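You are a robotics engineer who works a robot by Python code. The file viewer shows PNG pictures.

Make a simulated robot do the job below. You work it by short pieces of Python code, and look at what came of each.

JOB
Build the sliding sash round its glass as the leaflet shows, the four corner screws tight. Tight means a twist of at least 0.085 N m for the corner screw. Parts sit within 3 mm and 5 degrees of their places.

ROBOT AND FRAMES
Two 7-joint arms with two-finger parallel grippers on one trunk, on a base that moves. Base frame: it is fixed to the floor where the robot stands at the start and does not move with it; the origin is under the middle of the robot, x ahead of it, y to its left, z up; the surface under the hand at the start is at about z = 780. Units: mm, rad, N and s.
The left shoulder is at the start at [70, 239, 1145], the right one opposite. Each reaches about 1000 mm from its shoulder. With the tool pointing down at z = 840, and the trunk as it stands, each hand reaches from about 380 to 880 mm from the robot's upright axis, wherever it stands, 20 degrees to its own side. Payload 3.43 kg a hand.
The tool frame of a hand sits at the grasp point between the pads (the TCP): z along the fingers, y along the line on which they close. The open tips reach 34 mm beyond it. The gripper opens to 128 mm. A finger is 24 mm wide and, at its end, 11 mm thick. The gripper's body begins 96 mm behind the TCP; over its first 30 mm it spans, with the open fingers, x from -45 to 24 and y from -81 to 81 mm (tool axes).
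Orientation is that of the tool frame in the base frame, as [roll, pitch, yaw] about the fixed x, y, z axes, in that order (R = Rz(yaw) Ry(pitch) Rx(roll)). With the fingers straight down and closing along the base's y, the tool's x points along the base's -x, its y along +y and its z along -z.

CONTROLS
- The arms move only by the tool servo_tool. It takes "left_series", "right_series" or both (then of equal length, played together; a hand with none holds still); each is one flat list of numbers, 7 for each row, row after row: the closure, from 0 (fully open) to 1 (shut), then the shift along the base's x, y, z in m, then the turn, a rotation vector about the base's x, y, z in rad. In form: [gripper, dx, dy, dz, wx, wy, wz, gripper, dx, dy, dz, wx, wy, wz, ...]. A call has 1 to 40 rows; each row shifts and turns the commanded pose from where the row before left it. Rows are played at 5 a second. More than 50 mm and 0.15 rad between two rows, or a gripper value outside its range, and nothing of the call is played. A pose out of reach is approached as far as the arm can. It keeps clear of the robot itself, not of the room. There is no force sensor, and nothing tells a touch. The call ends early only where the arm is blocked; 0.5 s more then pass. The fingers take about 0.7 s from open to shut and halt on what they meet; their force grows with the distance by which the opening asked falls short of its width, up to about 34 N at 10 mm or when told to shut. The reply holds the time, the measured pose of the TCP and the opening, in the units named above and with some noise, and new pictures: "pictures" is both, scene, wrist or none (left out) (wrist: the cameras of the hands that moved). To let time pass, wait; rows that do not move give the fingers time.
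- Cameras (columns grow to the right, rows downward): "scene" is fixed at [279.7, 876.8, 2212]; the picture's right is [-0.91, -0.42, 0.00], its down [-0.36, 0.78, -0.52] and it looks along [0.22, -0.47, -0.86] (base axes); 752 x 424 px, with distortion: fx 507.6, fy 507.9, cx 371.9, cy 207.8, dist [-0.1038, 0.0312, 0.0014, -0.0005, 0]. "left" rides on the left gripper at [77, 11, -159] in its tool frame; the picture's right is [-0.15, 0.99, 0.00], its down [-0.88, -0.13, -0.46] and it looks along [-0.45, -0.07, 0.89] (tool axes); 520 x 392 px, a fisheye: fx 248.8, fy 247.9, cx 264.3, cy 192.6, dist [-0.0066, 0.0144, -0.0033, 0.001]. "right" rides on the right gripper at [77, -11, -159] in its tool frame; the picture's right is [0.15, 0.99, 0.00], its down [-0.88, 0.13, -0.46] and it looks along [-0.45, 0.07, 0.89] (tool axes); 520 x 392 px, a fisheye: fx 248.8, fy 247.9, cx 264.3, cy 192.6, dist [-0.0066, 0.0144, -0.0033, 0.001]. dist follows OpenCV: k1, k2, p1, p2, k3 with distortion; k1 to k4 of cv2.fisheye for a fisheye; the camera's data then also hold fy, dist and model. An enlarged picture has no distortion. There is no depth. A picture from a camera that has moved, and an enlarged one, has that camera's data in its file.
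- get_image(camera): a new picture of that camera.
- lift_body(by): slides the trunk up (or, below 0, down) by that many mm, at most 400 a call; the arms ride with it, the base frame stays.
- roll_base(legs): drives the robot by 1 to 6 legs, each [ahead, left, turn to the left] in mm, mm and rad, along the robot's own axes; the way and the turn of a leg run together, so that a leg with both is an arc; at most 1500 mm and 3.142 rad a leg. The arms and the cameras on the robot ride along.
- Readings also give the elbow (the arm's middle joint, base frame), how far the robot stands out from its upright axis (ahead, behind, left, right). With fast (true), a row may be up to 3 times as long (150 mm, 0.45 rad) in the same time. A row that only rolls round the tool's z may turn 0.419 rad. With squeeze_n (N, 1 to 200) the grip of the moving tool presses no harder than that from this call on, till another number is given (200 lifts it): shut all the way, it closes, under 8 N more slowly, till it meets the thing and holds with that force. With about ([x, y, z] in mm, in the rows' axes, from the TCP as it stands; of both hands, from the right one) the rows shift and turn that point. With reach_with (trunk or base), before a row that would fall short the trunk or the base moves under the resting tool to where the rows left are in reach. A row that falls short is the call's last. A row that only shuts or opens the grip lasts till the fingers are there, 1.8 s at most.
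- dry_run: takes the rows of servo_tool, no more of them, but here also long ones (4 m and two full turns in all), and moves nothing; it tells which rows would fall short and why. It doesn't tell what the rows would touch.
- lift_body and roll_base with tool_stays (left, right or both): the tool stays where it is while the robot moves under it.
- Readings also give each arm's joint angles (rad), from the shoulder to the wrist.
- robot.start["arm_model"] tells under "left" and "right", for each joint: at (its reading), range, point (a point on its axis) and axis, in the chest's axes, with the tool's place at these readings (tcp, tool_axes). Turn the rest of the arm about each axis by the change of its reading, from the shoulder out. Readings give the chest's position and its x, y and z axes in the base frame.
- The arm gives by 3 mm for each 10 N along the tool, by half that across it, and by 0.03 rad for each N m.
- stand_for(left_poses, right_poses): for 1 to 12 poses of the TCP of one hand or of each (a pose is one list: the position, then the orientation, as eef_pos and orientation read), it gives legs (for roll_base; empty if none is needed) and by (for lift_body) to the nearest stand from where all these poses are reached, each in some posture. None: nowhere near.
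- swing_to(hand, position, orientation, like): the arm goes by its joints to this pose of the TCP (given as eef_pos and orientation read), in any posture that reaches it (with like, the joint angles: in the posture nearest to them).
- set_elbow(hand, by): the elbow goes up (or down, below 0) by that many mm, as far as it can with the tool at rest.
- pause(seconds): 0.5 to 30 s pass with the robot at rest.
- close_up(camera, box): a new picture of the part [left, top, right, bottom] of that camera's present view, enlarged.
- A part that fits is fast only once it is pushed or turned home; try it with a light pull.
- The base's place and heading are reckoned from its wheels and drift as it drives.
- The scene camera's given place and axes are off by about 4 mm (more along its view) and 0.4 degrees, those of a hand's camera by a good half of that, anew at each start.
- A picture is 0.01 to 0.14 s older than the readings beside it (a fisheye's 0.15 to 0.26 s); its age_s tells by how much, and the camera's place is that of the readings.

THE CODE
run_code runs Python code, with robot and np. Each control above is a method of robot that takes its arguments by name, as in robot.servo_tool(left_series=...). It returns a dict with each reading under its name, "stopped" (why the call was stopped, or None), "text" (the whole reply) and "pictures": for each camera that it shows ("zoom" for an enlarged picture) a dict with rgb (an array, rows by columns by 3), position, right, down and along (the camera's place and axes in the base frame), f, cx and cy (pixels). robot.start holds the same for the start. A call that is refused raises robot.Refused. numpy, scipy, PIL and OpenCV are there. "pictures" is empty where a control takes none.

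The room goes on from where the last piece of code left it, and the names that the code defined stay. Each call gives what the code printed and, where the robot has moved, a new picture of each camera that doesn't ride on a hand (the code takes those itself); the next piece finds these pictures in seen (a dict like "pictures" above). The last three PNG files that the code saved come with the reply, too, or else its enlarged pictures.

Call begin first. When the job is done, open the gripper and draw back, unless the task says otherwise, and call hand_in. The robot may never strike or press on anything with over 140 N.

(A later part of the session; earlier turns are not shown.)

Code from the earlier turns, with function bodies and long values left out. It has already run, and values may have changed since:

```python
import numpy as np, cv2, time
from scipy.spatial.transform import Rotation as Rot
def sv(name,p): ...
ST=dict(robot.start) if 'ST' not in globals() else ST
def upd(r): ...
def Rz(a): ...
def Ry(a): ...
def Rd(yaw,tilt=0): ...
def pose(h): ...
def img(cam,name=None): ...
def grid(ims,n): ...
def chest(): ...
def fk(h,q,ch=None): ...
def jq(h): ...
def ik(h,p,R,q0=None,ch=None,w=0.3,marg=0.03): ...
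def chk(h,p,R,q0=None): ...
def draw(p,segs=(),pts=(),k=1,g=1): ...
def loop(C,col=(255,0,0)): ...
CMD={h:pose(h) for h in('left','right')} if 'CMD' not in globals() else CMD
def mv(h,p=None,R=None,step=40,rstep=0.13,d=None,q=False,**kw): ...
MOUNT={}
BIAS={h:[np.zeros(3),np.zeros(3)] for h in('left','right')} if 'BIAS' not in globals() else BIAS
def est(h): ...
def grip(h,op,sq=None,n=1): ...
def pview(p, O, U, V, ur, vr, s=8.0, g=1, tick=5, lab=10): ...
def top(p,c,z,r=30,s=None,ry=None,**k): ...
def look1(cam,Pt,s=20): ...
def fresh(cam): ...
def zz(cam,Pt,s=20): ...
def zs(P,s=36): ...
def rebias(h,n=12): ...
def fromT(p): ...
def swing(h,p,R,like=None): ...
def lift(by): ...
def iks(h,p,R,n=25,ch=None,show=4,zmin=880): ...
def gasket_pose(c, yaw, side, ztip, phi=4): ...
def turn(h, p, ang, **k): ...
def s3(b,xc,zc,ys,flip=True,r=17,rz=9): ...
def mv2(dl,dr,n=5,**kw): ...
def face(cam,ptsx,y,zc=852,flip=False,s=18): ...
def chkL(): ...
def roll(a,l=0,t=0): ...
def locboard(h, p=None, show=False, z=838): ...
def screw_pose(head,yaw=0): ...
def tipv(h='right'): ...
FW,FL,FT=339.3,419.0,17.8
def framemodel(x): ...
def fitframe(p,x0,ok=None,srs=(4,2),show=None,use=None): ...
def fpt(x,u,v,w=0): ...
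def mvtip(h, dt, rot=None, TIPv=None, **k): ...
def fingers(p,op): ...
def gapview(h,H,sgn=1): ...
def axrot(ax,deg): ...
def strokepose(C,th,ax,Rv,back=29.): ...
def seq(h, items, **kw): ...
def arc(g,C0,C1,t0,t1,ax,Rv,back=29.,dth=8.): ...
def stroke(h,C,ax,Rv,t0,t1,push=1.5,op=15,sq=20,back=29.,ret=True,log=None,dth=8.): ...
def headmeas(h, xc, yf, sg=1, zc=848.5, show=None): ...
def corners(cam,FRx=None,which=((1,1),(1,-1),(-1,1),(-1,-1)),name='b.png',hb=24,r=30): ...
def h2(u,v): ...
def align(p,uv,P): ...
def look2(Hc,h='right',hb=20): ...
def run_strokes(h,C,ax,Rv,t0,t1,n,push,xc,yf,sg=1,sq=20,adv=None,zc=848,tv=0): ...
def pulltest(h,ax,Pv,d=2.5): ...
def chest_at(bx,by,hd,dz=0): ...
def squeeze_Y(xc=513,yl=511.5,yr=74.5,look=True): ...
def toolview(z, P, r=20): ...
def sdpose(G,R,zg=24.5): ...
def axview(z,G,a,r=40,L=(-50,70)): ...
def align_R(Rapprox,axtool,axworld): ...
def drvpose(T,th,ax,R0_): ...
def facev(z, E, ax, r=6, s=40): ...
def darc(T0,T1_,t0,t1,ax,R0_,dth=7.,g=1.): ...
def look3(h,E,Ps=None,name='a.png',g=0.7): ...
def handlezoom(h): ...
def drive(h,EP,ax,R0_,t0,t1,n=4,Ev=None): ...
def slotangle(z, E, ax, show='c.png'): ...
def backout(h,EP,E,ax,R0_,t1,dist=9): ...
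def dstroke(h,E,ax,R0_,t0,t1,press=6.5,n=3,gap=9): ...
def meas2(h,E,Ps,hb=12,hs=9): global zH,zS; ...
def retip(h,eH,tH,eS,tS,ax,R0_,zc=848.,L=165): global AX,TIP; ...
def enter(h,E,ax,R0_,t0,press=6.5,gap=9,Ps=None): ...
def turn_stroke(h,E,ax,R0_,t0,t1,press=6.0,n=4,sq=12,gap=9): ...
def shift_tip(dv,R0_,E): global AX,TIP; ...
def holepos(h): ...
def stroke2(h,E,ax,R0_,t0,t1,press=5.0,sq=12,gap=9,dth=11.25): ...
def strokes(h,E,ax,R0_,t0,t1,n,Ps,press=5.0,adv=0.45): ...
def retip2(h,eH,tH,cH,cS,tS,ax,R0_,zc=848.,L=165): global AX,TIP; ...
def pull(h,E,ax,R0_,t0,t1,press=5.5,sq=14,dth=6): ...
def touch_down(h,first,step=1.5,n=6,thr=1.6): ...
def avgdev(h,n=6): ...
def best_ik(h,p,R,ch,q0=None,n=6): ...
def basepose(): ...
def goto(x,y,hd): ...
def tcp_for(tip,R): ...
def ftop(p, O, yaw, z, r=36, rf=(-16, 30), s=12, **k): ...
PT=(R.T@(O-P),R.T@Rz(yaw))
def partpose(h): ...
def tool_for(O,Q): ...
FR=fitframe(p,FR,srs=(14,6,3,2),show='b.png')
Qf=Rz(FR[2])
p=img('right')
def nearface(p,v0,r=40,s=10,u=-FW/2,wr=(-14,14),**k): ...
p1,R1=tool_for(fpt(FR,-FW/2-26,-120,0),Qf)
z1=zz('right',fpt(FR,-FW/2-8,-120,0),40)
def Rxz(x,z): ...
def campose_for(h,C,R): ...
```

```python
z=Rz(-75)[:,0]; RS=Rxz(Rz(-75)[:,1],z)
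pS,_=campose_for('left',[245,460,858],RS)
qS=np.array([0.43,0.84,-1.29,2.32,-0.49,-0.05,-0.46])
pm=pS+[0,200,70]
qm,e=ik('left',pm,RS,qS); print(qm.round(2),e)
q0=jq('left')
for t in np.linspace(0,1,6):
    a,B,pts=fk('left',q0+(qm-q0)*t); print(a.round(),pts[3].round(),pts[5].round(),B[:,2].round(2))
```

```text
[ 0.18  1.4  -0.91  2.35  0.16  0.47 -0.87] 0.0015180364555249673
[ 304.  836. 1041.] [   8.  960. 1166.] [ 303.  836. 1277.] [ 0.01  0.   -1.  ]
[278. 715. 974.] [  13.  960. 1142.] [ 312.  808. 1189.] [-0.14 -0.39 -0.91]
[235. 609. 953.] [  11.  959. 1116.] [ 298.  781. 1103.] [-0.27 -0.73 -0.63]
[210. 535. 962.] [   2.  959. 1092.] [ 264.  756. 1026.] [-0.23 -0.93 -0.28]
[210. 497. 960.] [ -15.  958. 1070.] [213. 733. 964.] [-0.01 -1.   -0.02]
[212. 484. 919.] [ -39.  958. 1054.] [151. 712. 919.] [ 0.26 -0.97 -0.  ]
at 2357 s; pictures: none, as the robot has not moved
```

```python
grip('left',0,sq=20)
swing('left',pm,RS,like=qm.tolist()); CMD['left']=pose('left')
mv('left',pS+[0,60,0],RS); mv('left',pS,RS,step=20)
robot.pause(seconds=0.5); rebias('left'); print(jq('left').round(2))
p=img('left'); sv('a.png',draw(p,loop(framemodel(FR)[0]),k=2))
z2=zz('left',fpt(FR,-FW/2-8,-120,0),30); sv('b.png',z2)
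```

```text
left opening 0.1
left swing dev [0.37 0.41 0.59] [ 0.17 -0.13  0.13] [ 0.195  1.419 -0.925  2.367  0.185  0.466 -0.906]
left cmd [212.4 344.5 849.4] dev [-0.5 -1.   0.5] [ 0.03 -0.05  0.01] op 0.1
left cmd [212.4 284.5 849.4] dev [ 0.2 -0.8 -0.1] [ 0.06 -0.16  0.13] op 0.1
rebias left [-0.163 -0.867  0.188] [ 0.041 -0.108  0.068] 2
[ 0.4   0.84 -1.26  2.34 -0.11 -0.05 -0.85]
at 2368 s; pictures: scene, a.png, b.png
```

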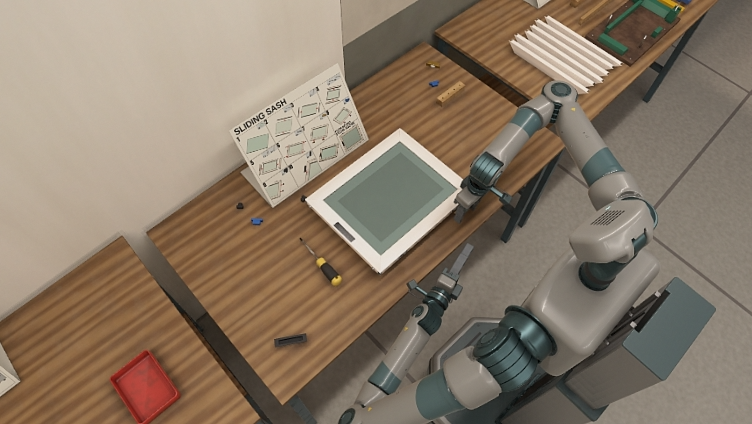

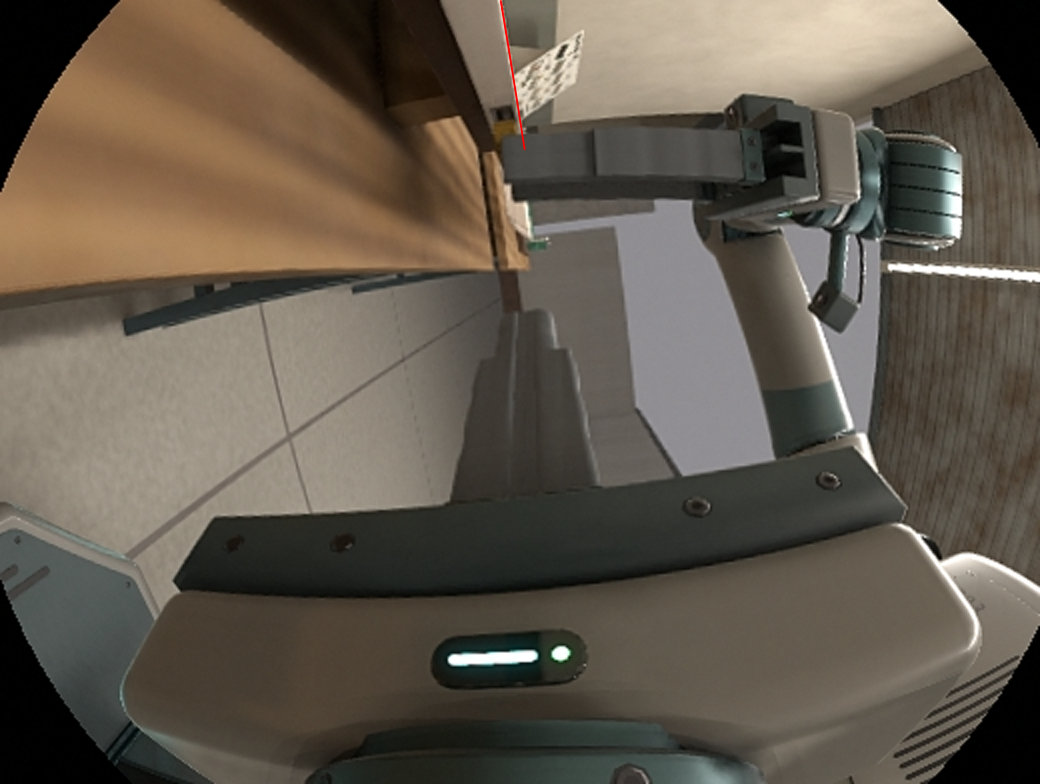

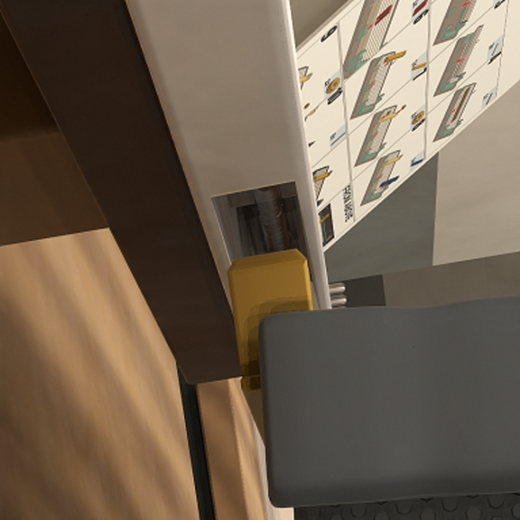

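```python
def endview(p,v,ur=(-25,12),wr=(-14,14),s=16,u0=-FW/2,**k):
    Q=Rz(FR[2]); return pview(p,fpt(FR,u0,v,0),Q[:,0],[0,0,1],ur,wr,s,**k)
def planview(p,v0,w,ur=(-30,15),r=35,s=12,u0=-FW/2,**k):
    Q=Rz(FR[2]); return pview(p,fpt(FR,u0,0,w),Q[:,1],Q[:,0],(v0+r,v0-r),ur,s,**k)
z2=zz('left',fpt(FR,-FW/2-6,-100,0),20); z1=zz('right',fpt(FR,-FW/2-8,-120,0),40)
sv('a.png',endview(z2,-98,s=22,g=0.7,tick=1,lab=5)); sv('b.png',planview(z1,-120,5.5,tick=1,lab=5)); print(z2['position'],partpose('right')[0],fpt(FR,-FW/2-26,-120,0))
```

```text
[244.713 459.245 858.247] [314.782 183.262 849.881] [315.616 183.626 849.013]
at 2368 s; pictures: a.png, b.png
```

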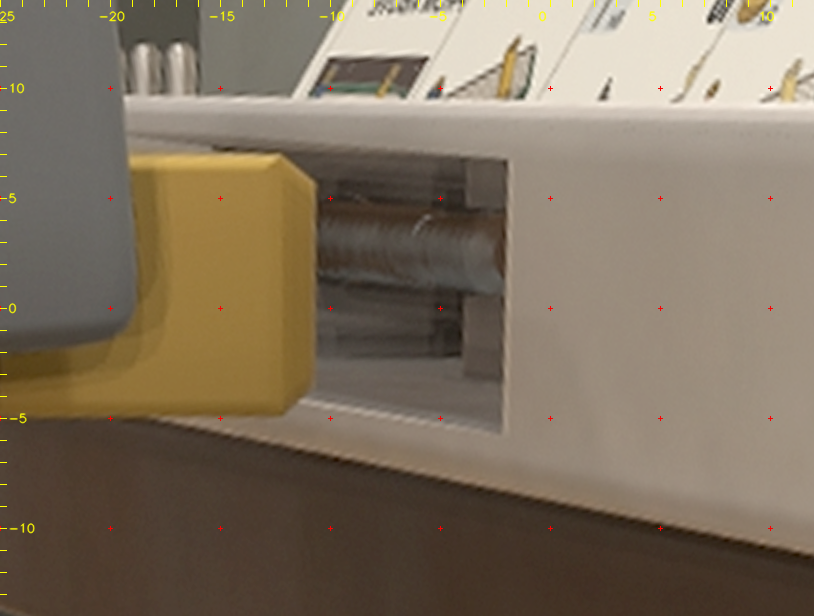

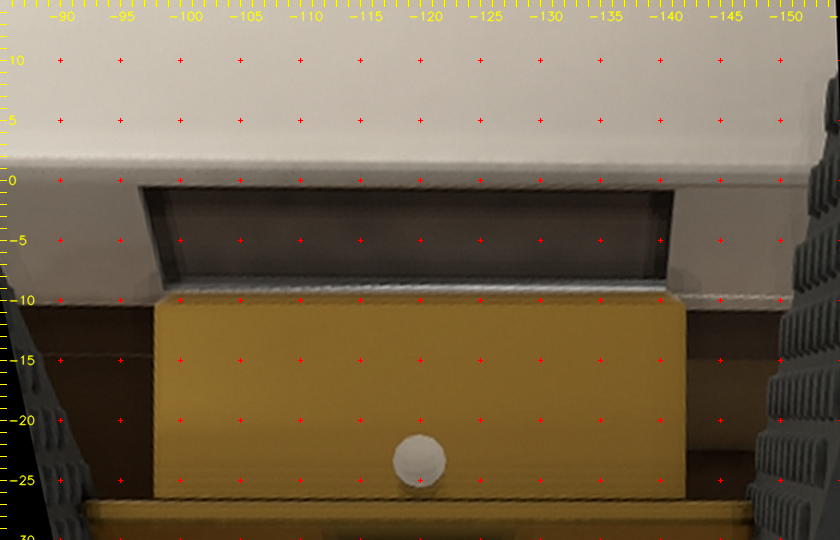

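```python
def mvpart(h,d,rot=(0,0,0),**k):
    # shift in frame axes, turn (deg, frame axes) about the part's origin
    p,R=CMD[h]; Q=Rz(FR[2]); O=p+R@PT[0]; W=Rot.from_rotvec(Q@np.radians(rot)).as_matrix(); R2=W@R
    return mv(h,O+Q@np.array(d,float)-R2@PT[0],R2,**k)
def both(v0=-120,tag='a.png'):
    robot.pause(seconds=0.5)
    z2=zz('left',fpt(FR,-FW/2-6,v0+20,0),20); z1=zz('right',fpt(FR,-FW/2-8,v0,0),40)
    sv(tag,grid([endview(z2,v0+22,s=19,g=0.7,tick=1,lab=5),planview(z1,v0,6,tick=1,lab=5)],2)); return z1,z2
mvpart('right',[7,1.2,-0.5],(0,0,-0.4),step=4); both(tag='a.png')
```

```text
right cmd [310.9 185.7 881.1] dev [ 0.6 -1.3  0. ] [-0.  -0.   0.4] op 55.2
at 2370 s; pictures: scene, a.png
```

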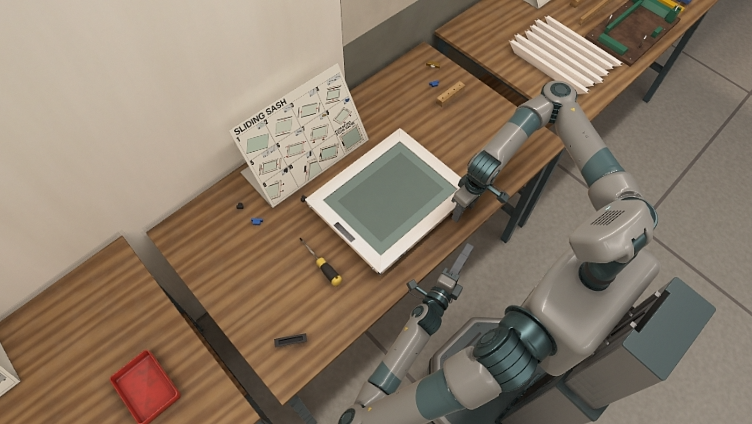

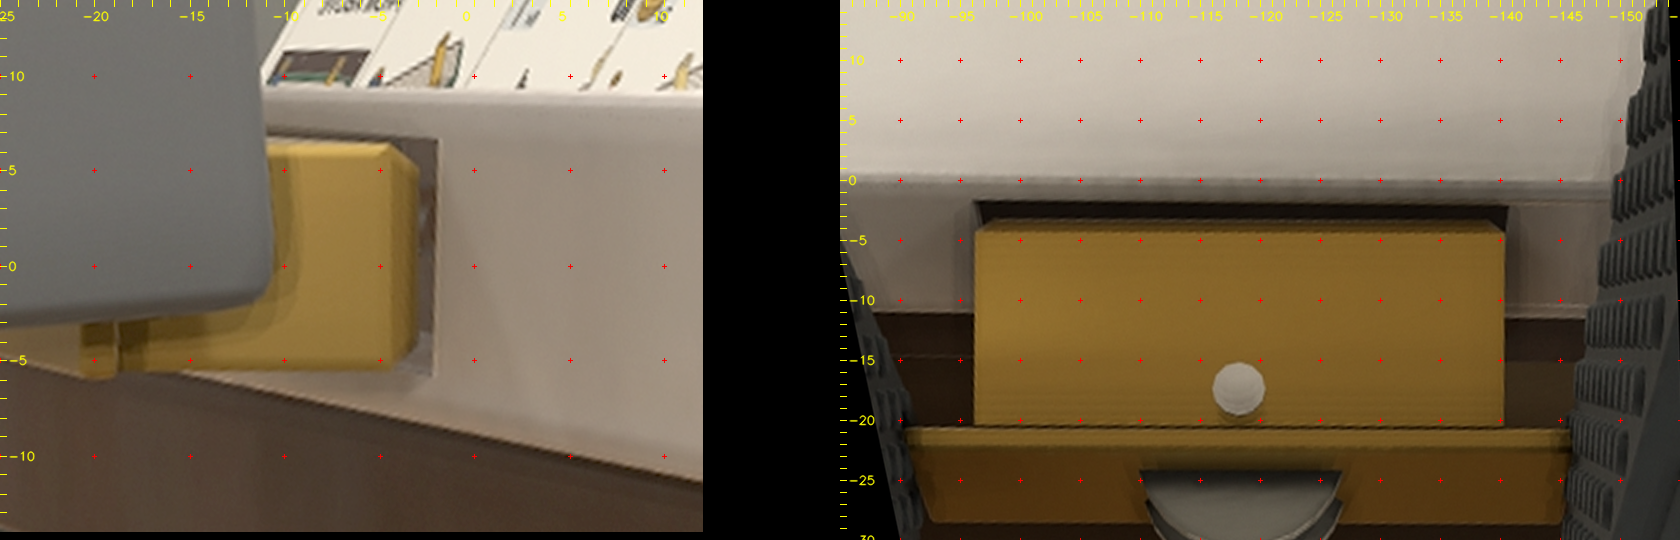

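```python
mvpart('right',[8,0,0],step=2); both(tag='a.png')
```

```text
right cmd [318.9 185.9 881.1] dev [ 0.9 -2.  -0.7] [-0.  -0.   0.4] op 55.2
at 2372 s; pictures: scene, a.png
```

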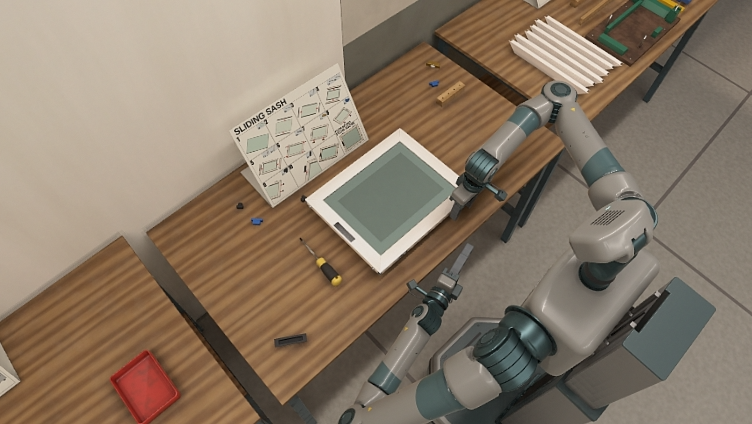

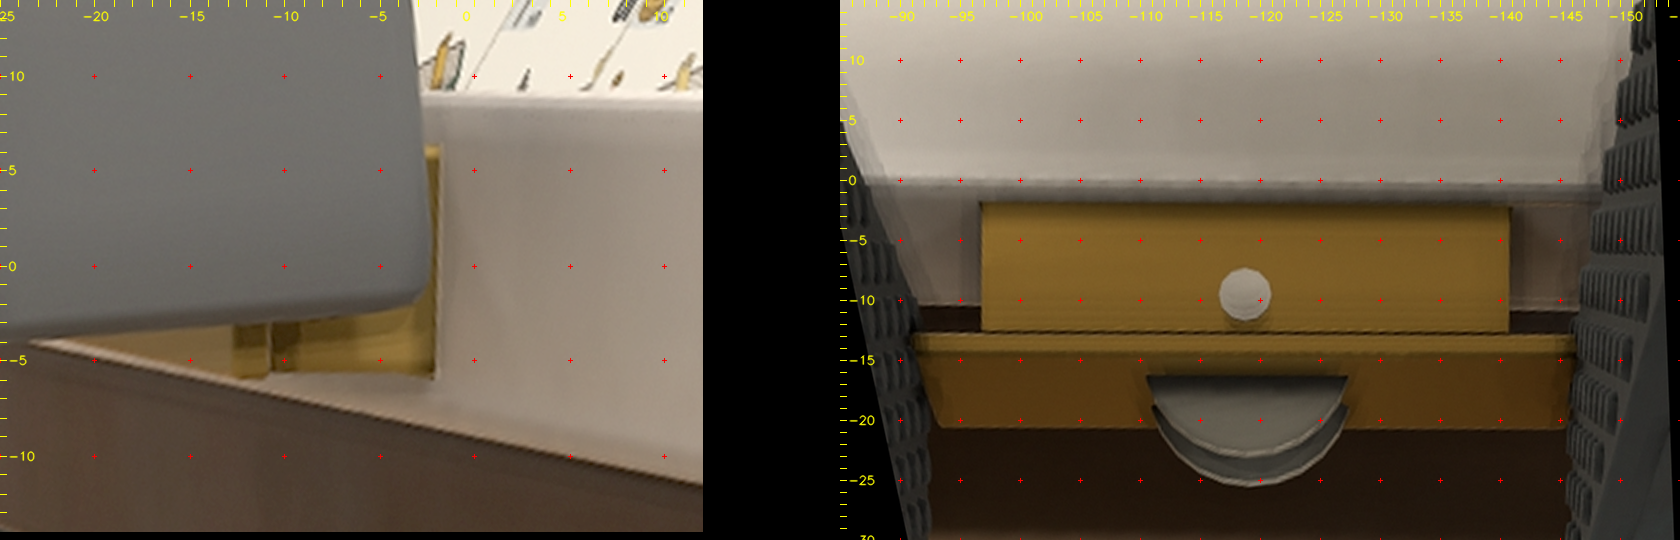

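```python
mvpart('right',[5,0,0.1],step=1.5); both(tag='a.png')
```

```text
right cmd [323.9 186.1 881.2] dev [ 1.  -1.  -0.4] [0.11 0.   0.35] op 55.2
at 2373 s; pictures: scene, a.png
```

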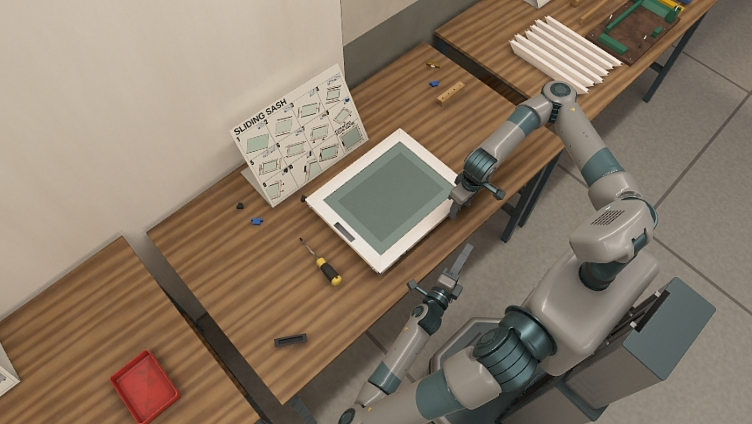

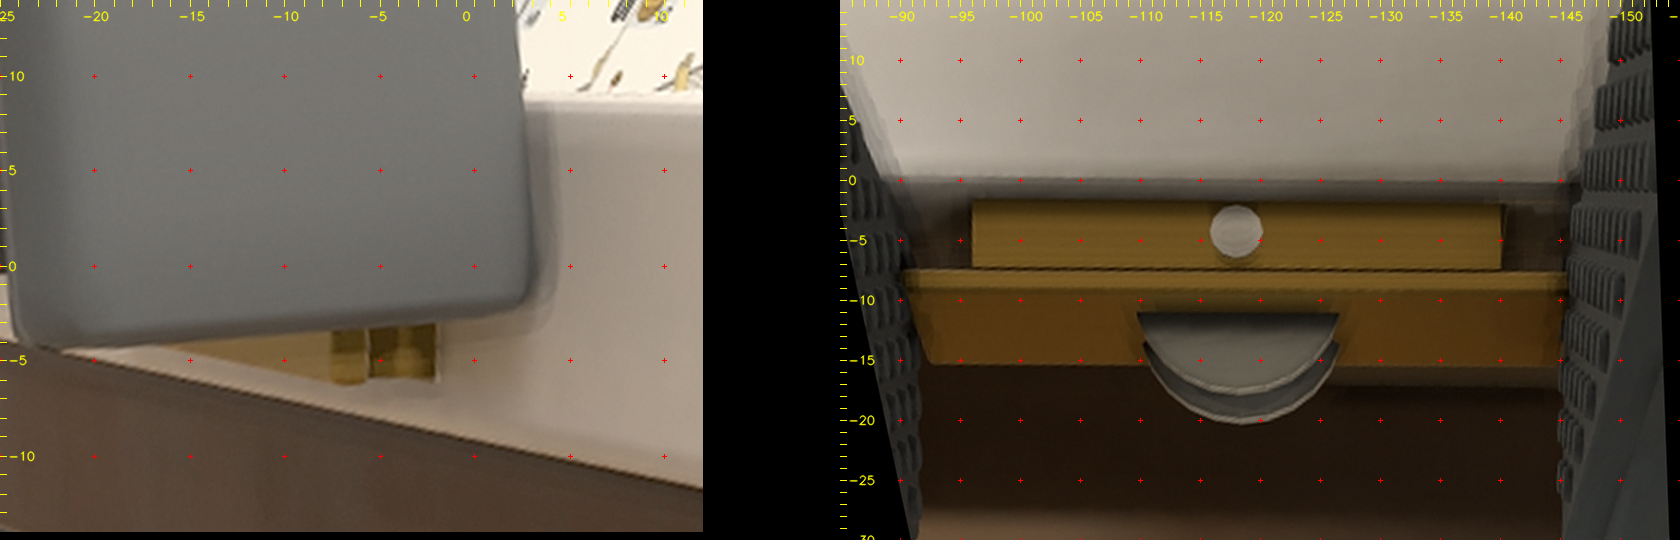

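```python
grip('right',63)
mvpart('right',[-9.5,0,0],step=4)
grip('right',26)
both(tag='a.png')
for i in range(4):
    mvpart('right',[2,0,0],step=1)
both(tag='b.png')
```

```text
right opening 63.3
right cmd [314.4 185.8 881.2] dev [ 1.7 -0.9 -1.1] [-0.    0.    0.29] op 63.3
right opening 27.1
right cmd [316.4 185.9 881.2] dev [ 0.8 -0.6  1.4] [0.11 0.17 0.52] op 25.8
right cmd [318.4 185.9 881.2] dev [-0.5 -1.5 -1.1] [0.11 0.17 0.52] op 25.8
right cmd [320.4 186.  881.2] dev [ 1.2 -1.8 -0.3] [0.11 0.17 0.52] op 25.8
right cmd [322.4 186.  881.2] dev [ 1.3  0.2 -1.6] [0.11 0.17 0.52] op 25.8
at 2381 s; pictures: scene, a.png, b.png
```

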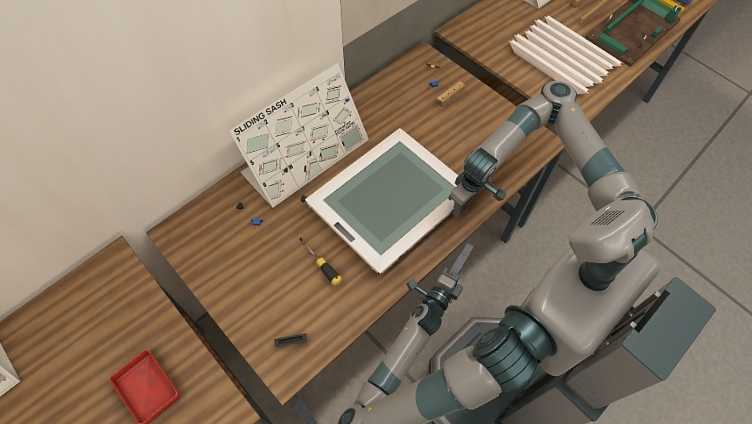

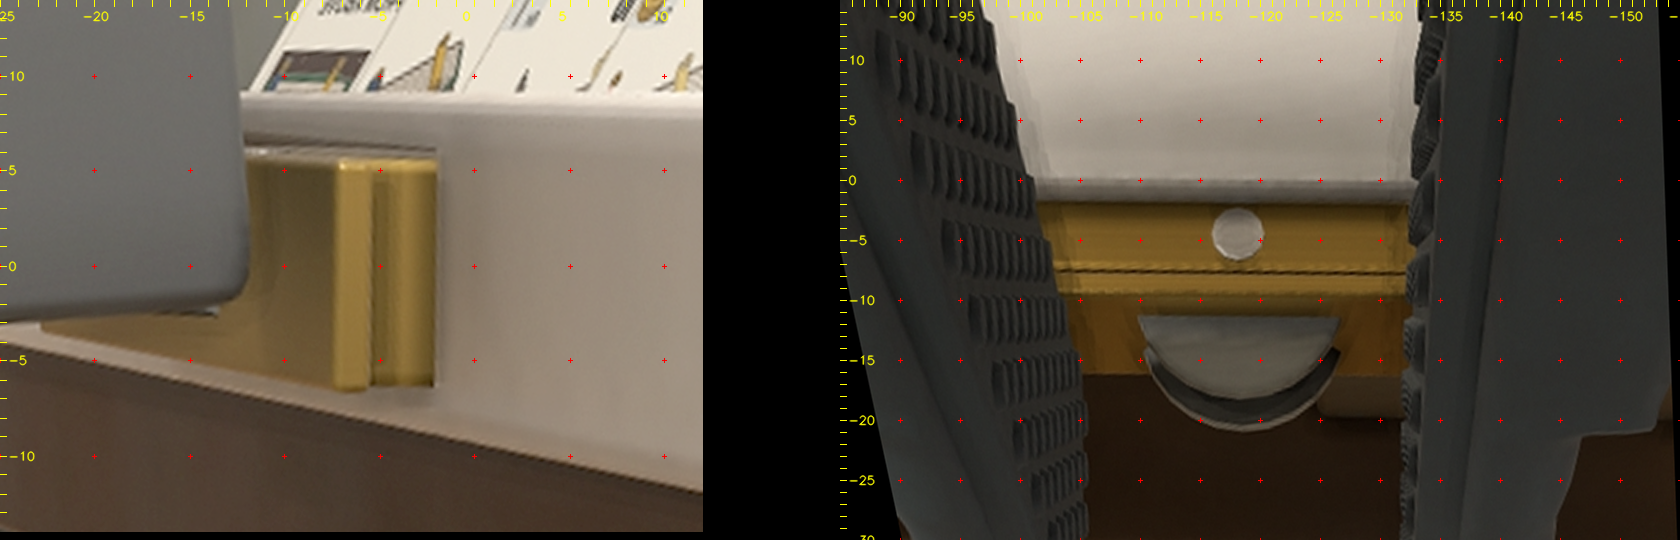

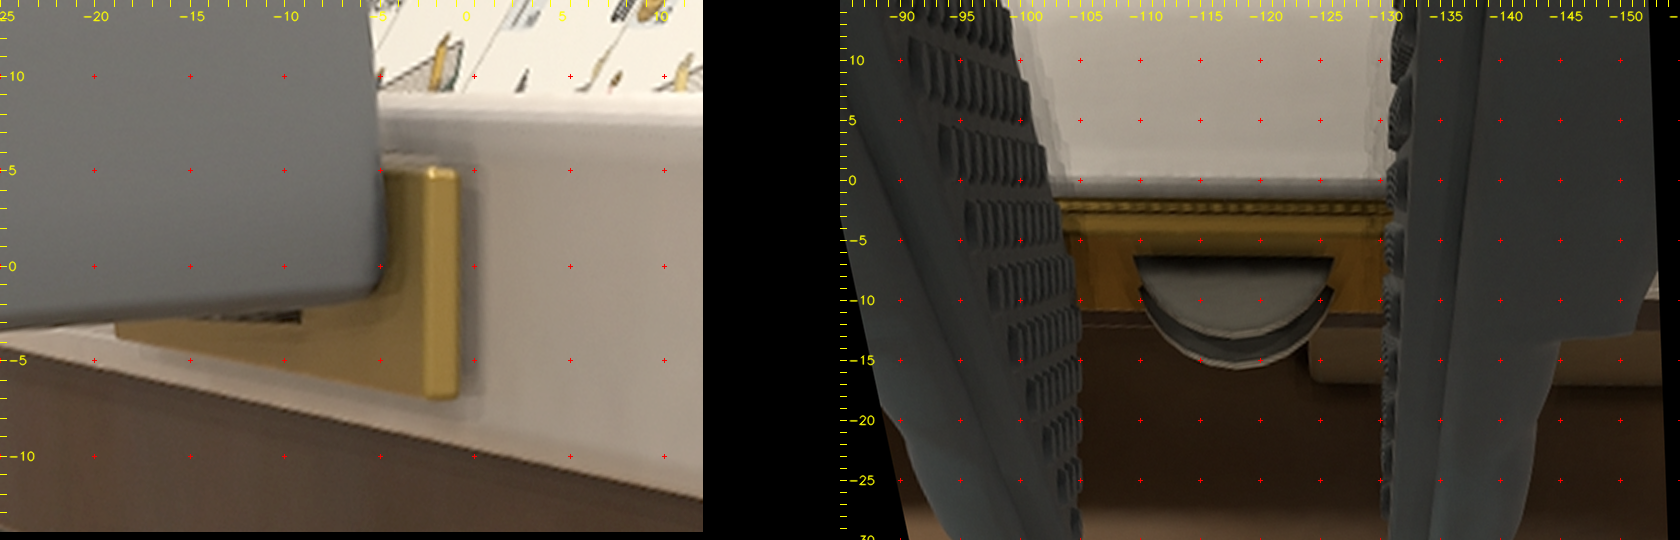

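```python
ims=[]
for i in range(3):
    mvpart('right',[1.2,0,0],step=1); robot.pause(seconds=0.5)
    z2=zz('left',fpt(FR,-FW/2-6,-100,0),20); z1=zz('right',fpt(FR,-FW/2-8,-120,0),40)
    ims+= [endview(z2,-98,ur=(-12,12),wr=(-10,11),s=18,g=0.7,tick=1,lab=5),planview(z1,-119,6,ur=(-16,5),r=16,s=18,tick=1,lab=5)]
sv('a.png',grid(ims,2))
```

```text
right cmd [323.6 186.  881.2] dev [ 0.5 -1.   0.2] [0.11 0.17 0.52] op 25.8
right cmd [324.8 186.1 881.2] dev [-0.6 -1.1 -0.1] [0.05 0.34 0.4 ] op 25.8
right cmd [326.  186.1 881.2] dev [-1.5 -1.1 -0.1] [0.05 0.57 0.4 ] op 25.8
at 2384 s; pictures: scene, a.png
```

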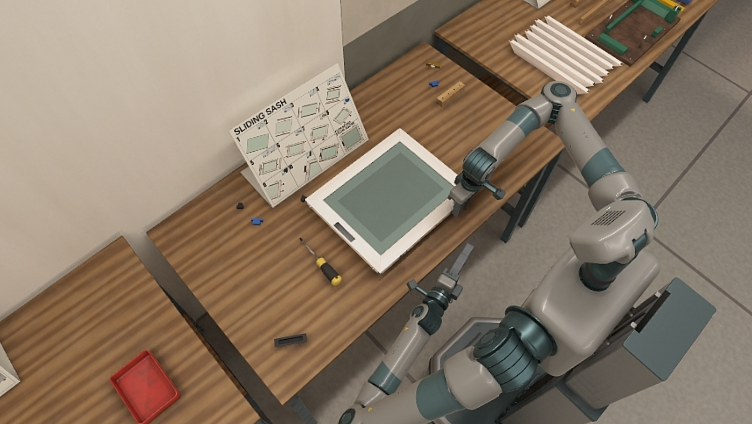

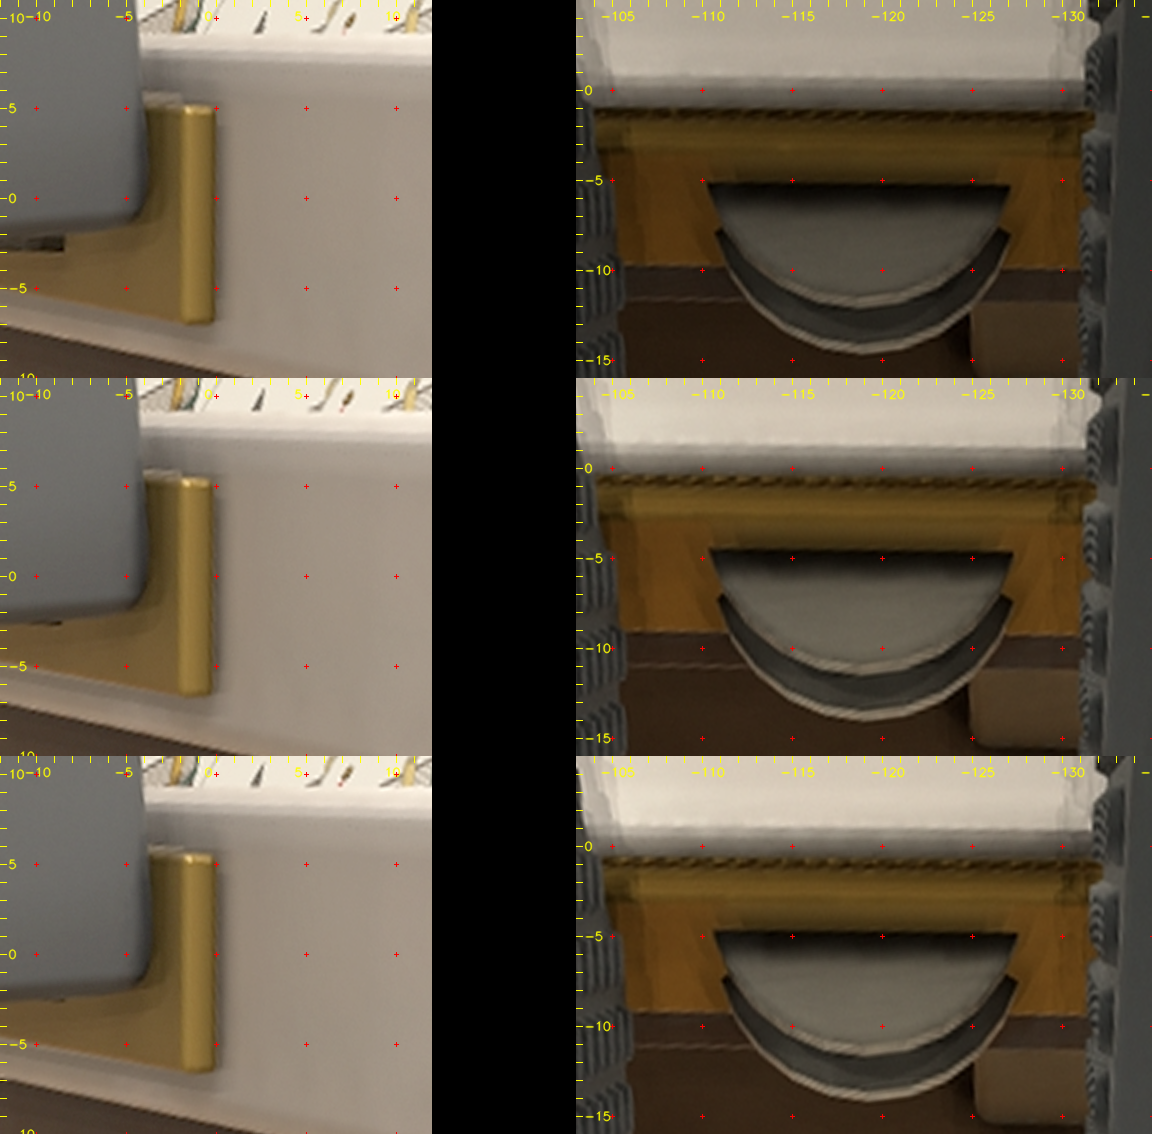

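```python
mvpart('right',[-4,0,0],step=2)
grip('right',64)
mvpart('right',[3.4,0,-1],step=1.5)
grip('right',0,sq=4); robot.pause(seconds=0.5); upd(robot.pause(seconds=0.5)); print(ST['right_opening'])
both(tag='a.png')
mvpart('right',[-3,0,0],step=1); 
both(tag='b.png')
```

```text
right cmd [322.  186.  881.2] dev [ 0.7 -2.  -0.4] [0.06 0.17 0.4 ] op 25.8
right opening 64.0
right cmd [325.4 186.1 880.2] dev [-0.6 -0.8 -0.7] [-0.    0.29  0.4 ] op 64.0
right opening 55.9
55.8
right cmd [322.4 186.  880.2] dev [ 1.3 -2.1 -1. ] [ 0.12 -0.17  0.47] op 56.1
at 2391 s; pictures: scene, a.png, b.png
```

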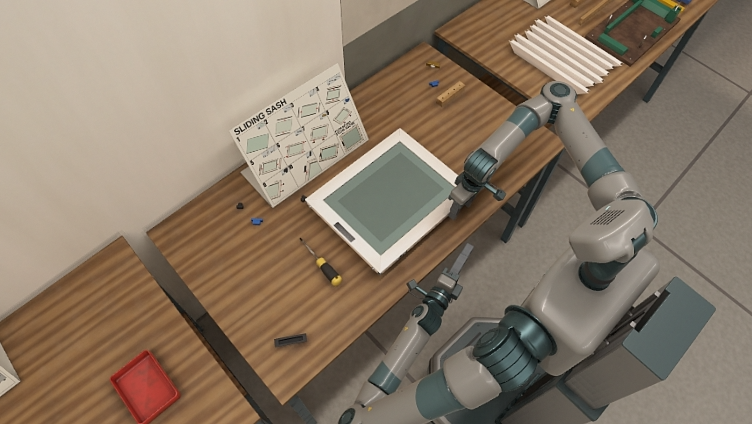

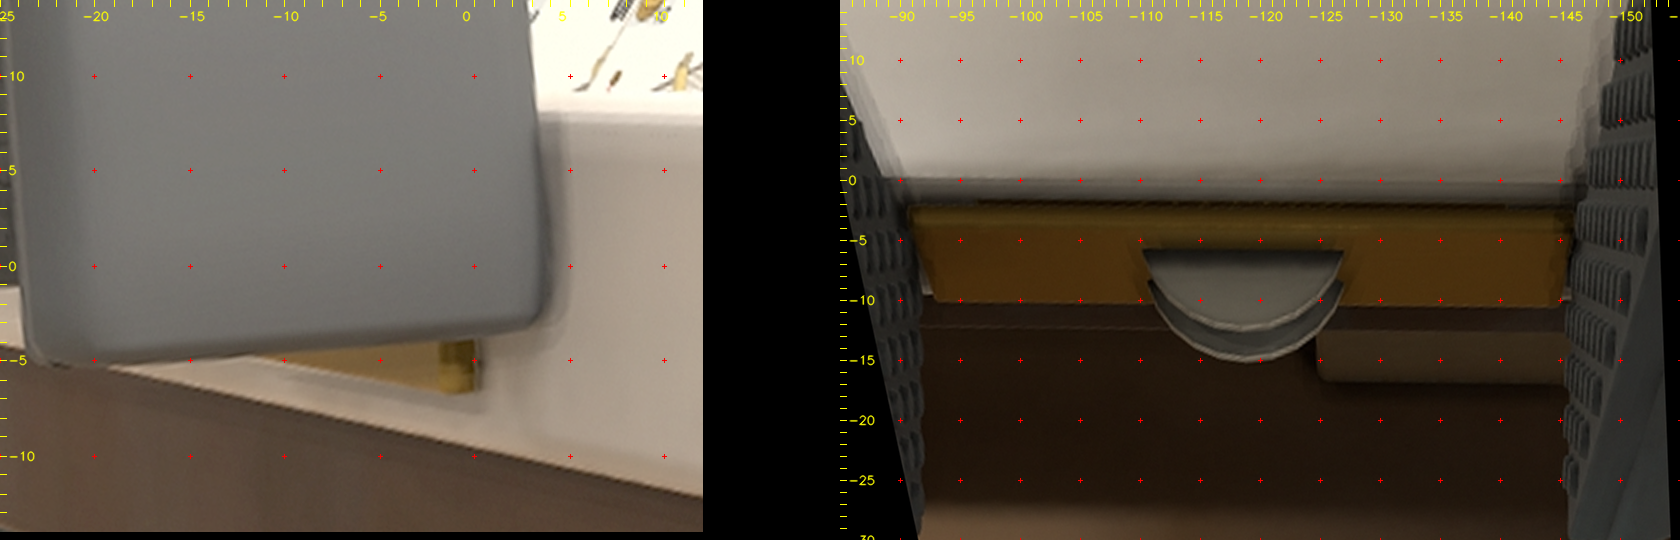

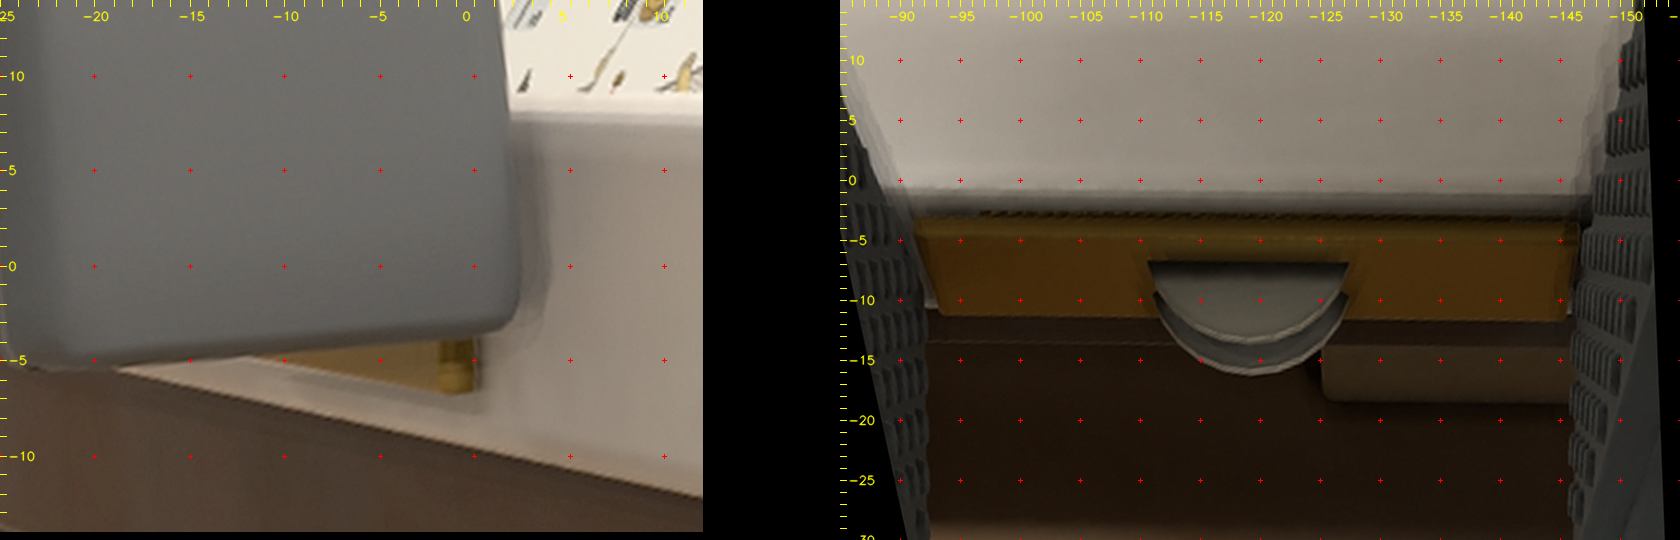

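```python
grip('right',70,sq=20)
mvpart('right',[-20,0,0],step=10); mv('right',d=[0,0,100])
mv('left',pm+[0,0,70],RS)
mv('right',[330,-100,1000],Rd(-60,5))
ch=chest_at(0,200,20)
for P in ([843,-280,815],[865,-260,815]): print(best_ik('right',P,Rd(-58,5),ch,jq('right'),3))
goto(0,200,20)
```

```text
right opening 69.9
right cmd [302.4 185.5 880.2] dev [-0.3 -1.7 -0.7] [-0.11 -0.12  0.28] op 69.9
right cmd [302.4 185.5 980.2] dev [ 0.3 -0.1 -0.1] [-0.11 -0.12  0.28] op 69.9
left cmd [212.4 484.5 989.4] dev [ 0.2 -0.7 -1.4] [-0.31  0.33 -0.45] op 0.1
right cmd [ 330. -100. 1000.] dev [ 1.7 -0.6 -2.6] [ 0.36 -0.03  0.17] op 69.9
(array([ 1.34 ,  1.007, -1.488,  0.711, -1.644,  1.364, -2.072]), 7.604181337545062e-05)
(array([ 1.356,  0.902, -1.485,  0.55 , -1.645,  1.369, -2.13 ]), 0.00012145900173426452)
(array([ -0.388, 201.185]), np.float64(20.33949285071219)) None [268. 495. 988.] [581. -12. 998.]
at 2402 s; pictures: scene
```

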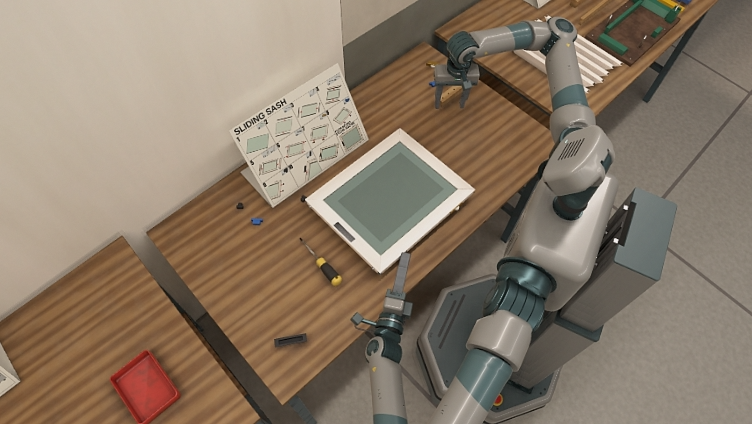

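```python
mv('right',[810,-220,900],Rd(-58,8))
robot.pause(seconds=0.5)
p=img('right'); sv('a.png',draw(p,k=2)); sv('b.png',top(p,[800,-230],785,r=100,s=4,tick=10,lab=20))
```

```text
right cmd [ 810. -220.  900.] dev [ 1.8  1.2 -0.7] [ 0.13 -0.03 -0.12] op 69.9
at 2406 s; pictures: scene, a.png, b.png
```

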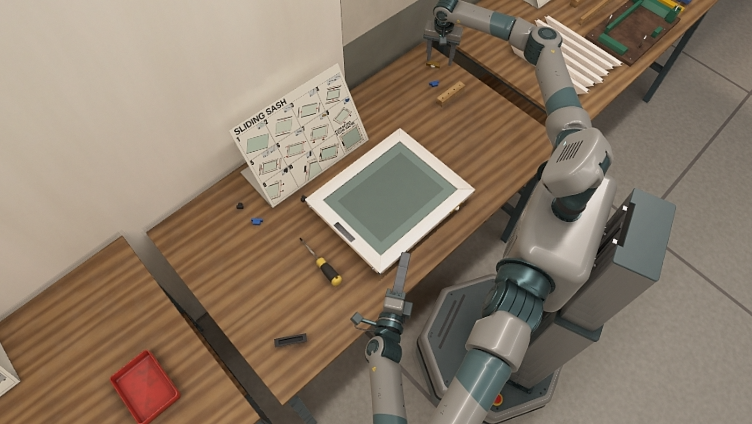

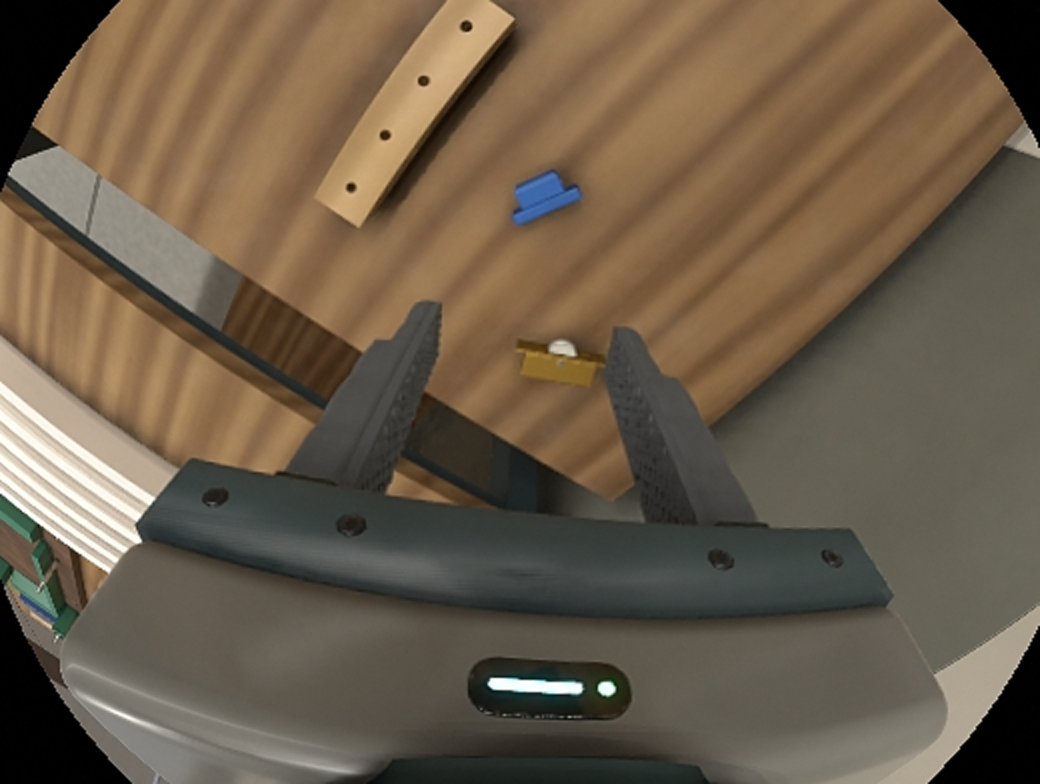

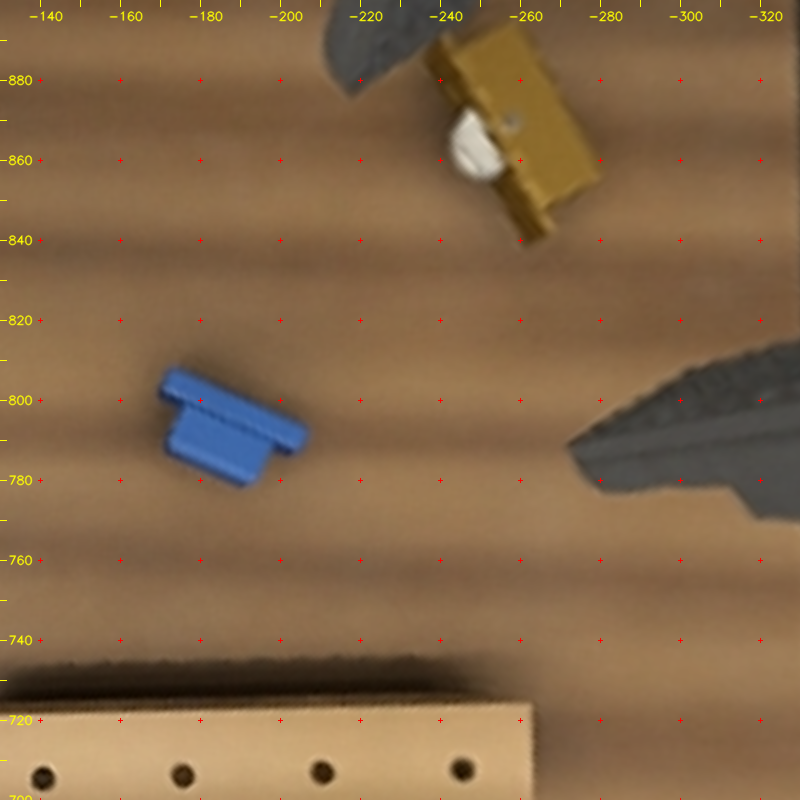

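```python
yaw=-60.5; F=np.array([865.,-252.5,0]); R=Rd(yaw,5); f=Rz(yaw)[:,0]
tip=F-7*f; tip[2]=800
mv('right',tcp_for(tip+[0,0,30],R),R); mv('right',tcp_for(tip,R),R,step=15)
robot.pause(seconds=0.5); rebias('right')
z1=zz('right',[F[0],F[1],788],48); sv('b.png',ftop(z1,F,yaw,779,r=46,rf=(-20,30),s=10))
```

```text
right cmd [ 860.1 -243.8  864.2] dev [-1.   1.1 -1.2] [-0.03  0.09 -0.16] op 69.9
right cmd [ 860.1 -243.8  834.2] dev [ 1.1 -0.6 -0.4] [ 0.07  0.14 -0.16] op 69.9
rebias right [ 0.22  -0.744 -0.7  ] [ 0.028 -0.013  0.312] 12
at 2409 s; pictures: scene, b.png
```

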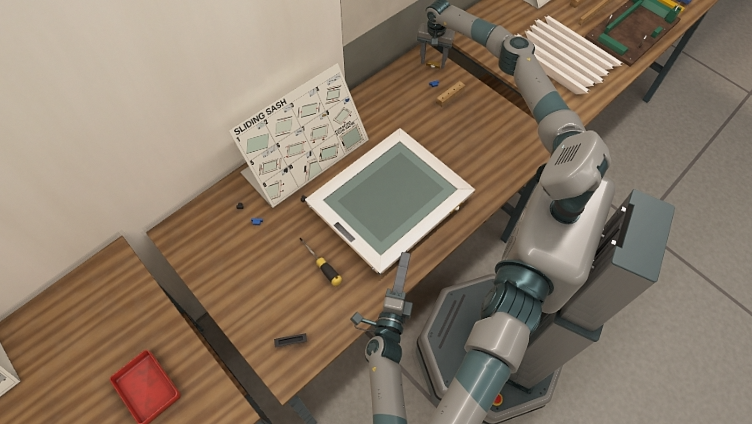

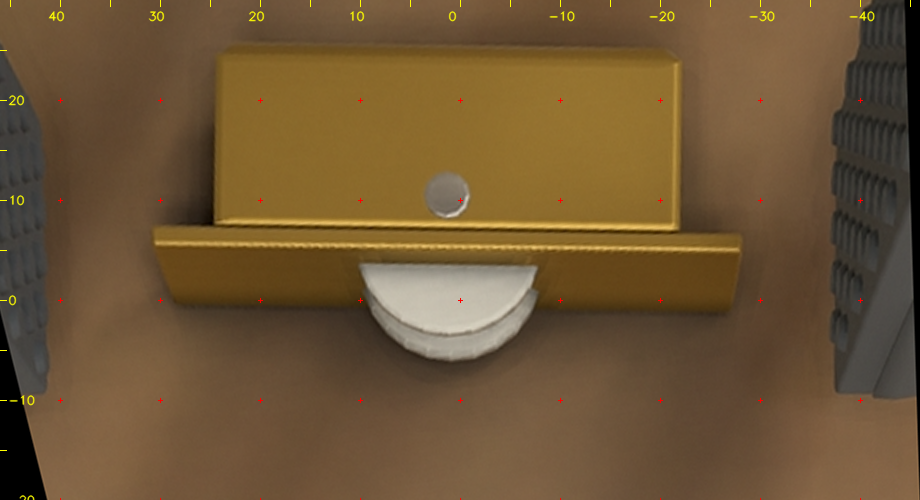

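```python
F=F+Rz(yaw)@[0.1,0.7,0]; yaw=-61.3; R=Rd(yaw,5); f=Rz(yaw)[:,0]
tip=F-7.5*f; tip[2]=782.6
mv('right',tcp_for(tip,R)-BIAS['right'][0]*0.5,R,step=5)
robot.pause(seconds=0.5); rebias('right')
z1=zz('right',[F[0],F[1],788],48); sv('b.png',ftop(z1,F,yaw,785,r=46,rf=(-25,25),s=10))
```

```text
right cmd [ 860.6 -243.   816.8] dev [1.1 0.5 1.8] [-0.03  0.21 -0.17] op 69.9
rebias right [1.068 0.52  1.831] [-0.035  0.215 -0.173] 1
at 2410 s; pictures: scene, b.png
```

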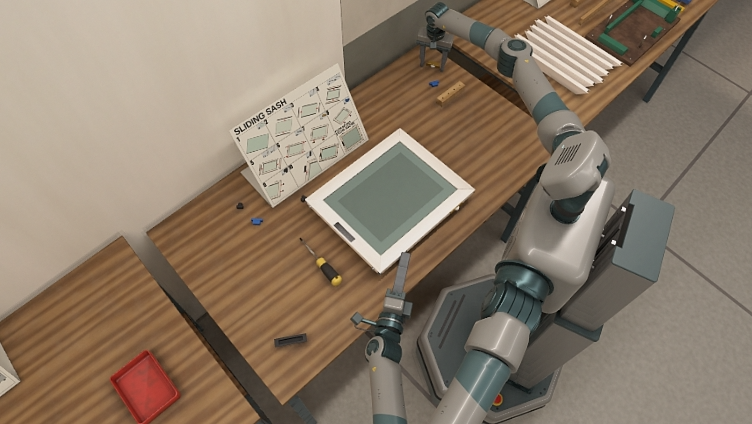

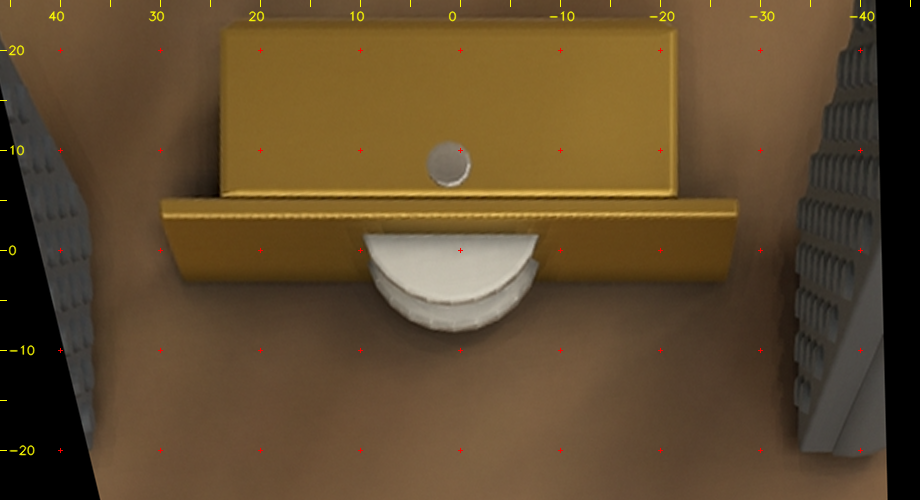

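```python
l=Rz(yaw)[:,1]
mv('right',d=1.2*f-0.8*l+[0,0,-0.6])
grip('right',0,sq=20)
mv('right',d=[0,0,25],step=8); robot.pause(seconds=0.5)
O,Qp=partpose('right')
z1=zz('right',O,48); sv('a.png',grid([z1,ftop(z1,O,yaw,O[2]+6,r=40,rf=(-20,25),s=10)],2))
```

```text
right cmd [ 861.6 -244.   818. ] dev [-0.3 -0.2 -0.6] [ 0.05 -0.1   0.01] op 69.9
right opening 55.1
right cmd [ 861.6 -244.   843. ] dev [-0.7  0.2 -0.6] [-0.22 -0.19  0.06] op 55.1
at 2414 s; pictures: scene, a.png
```

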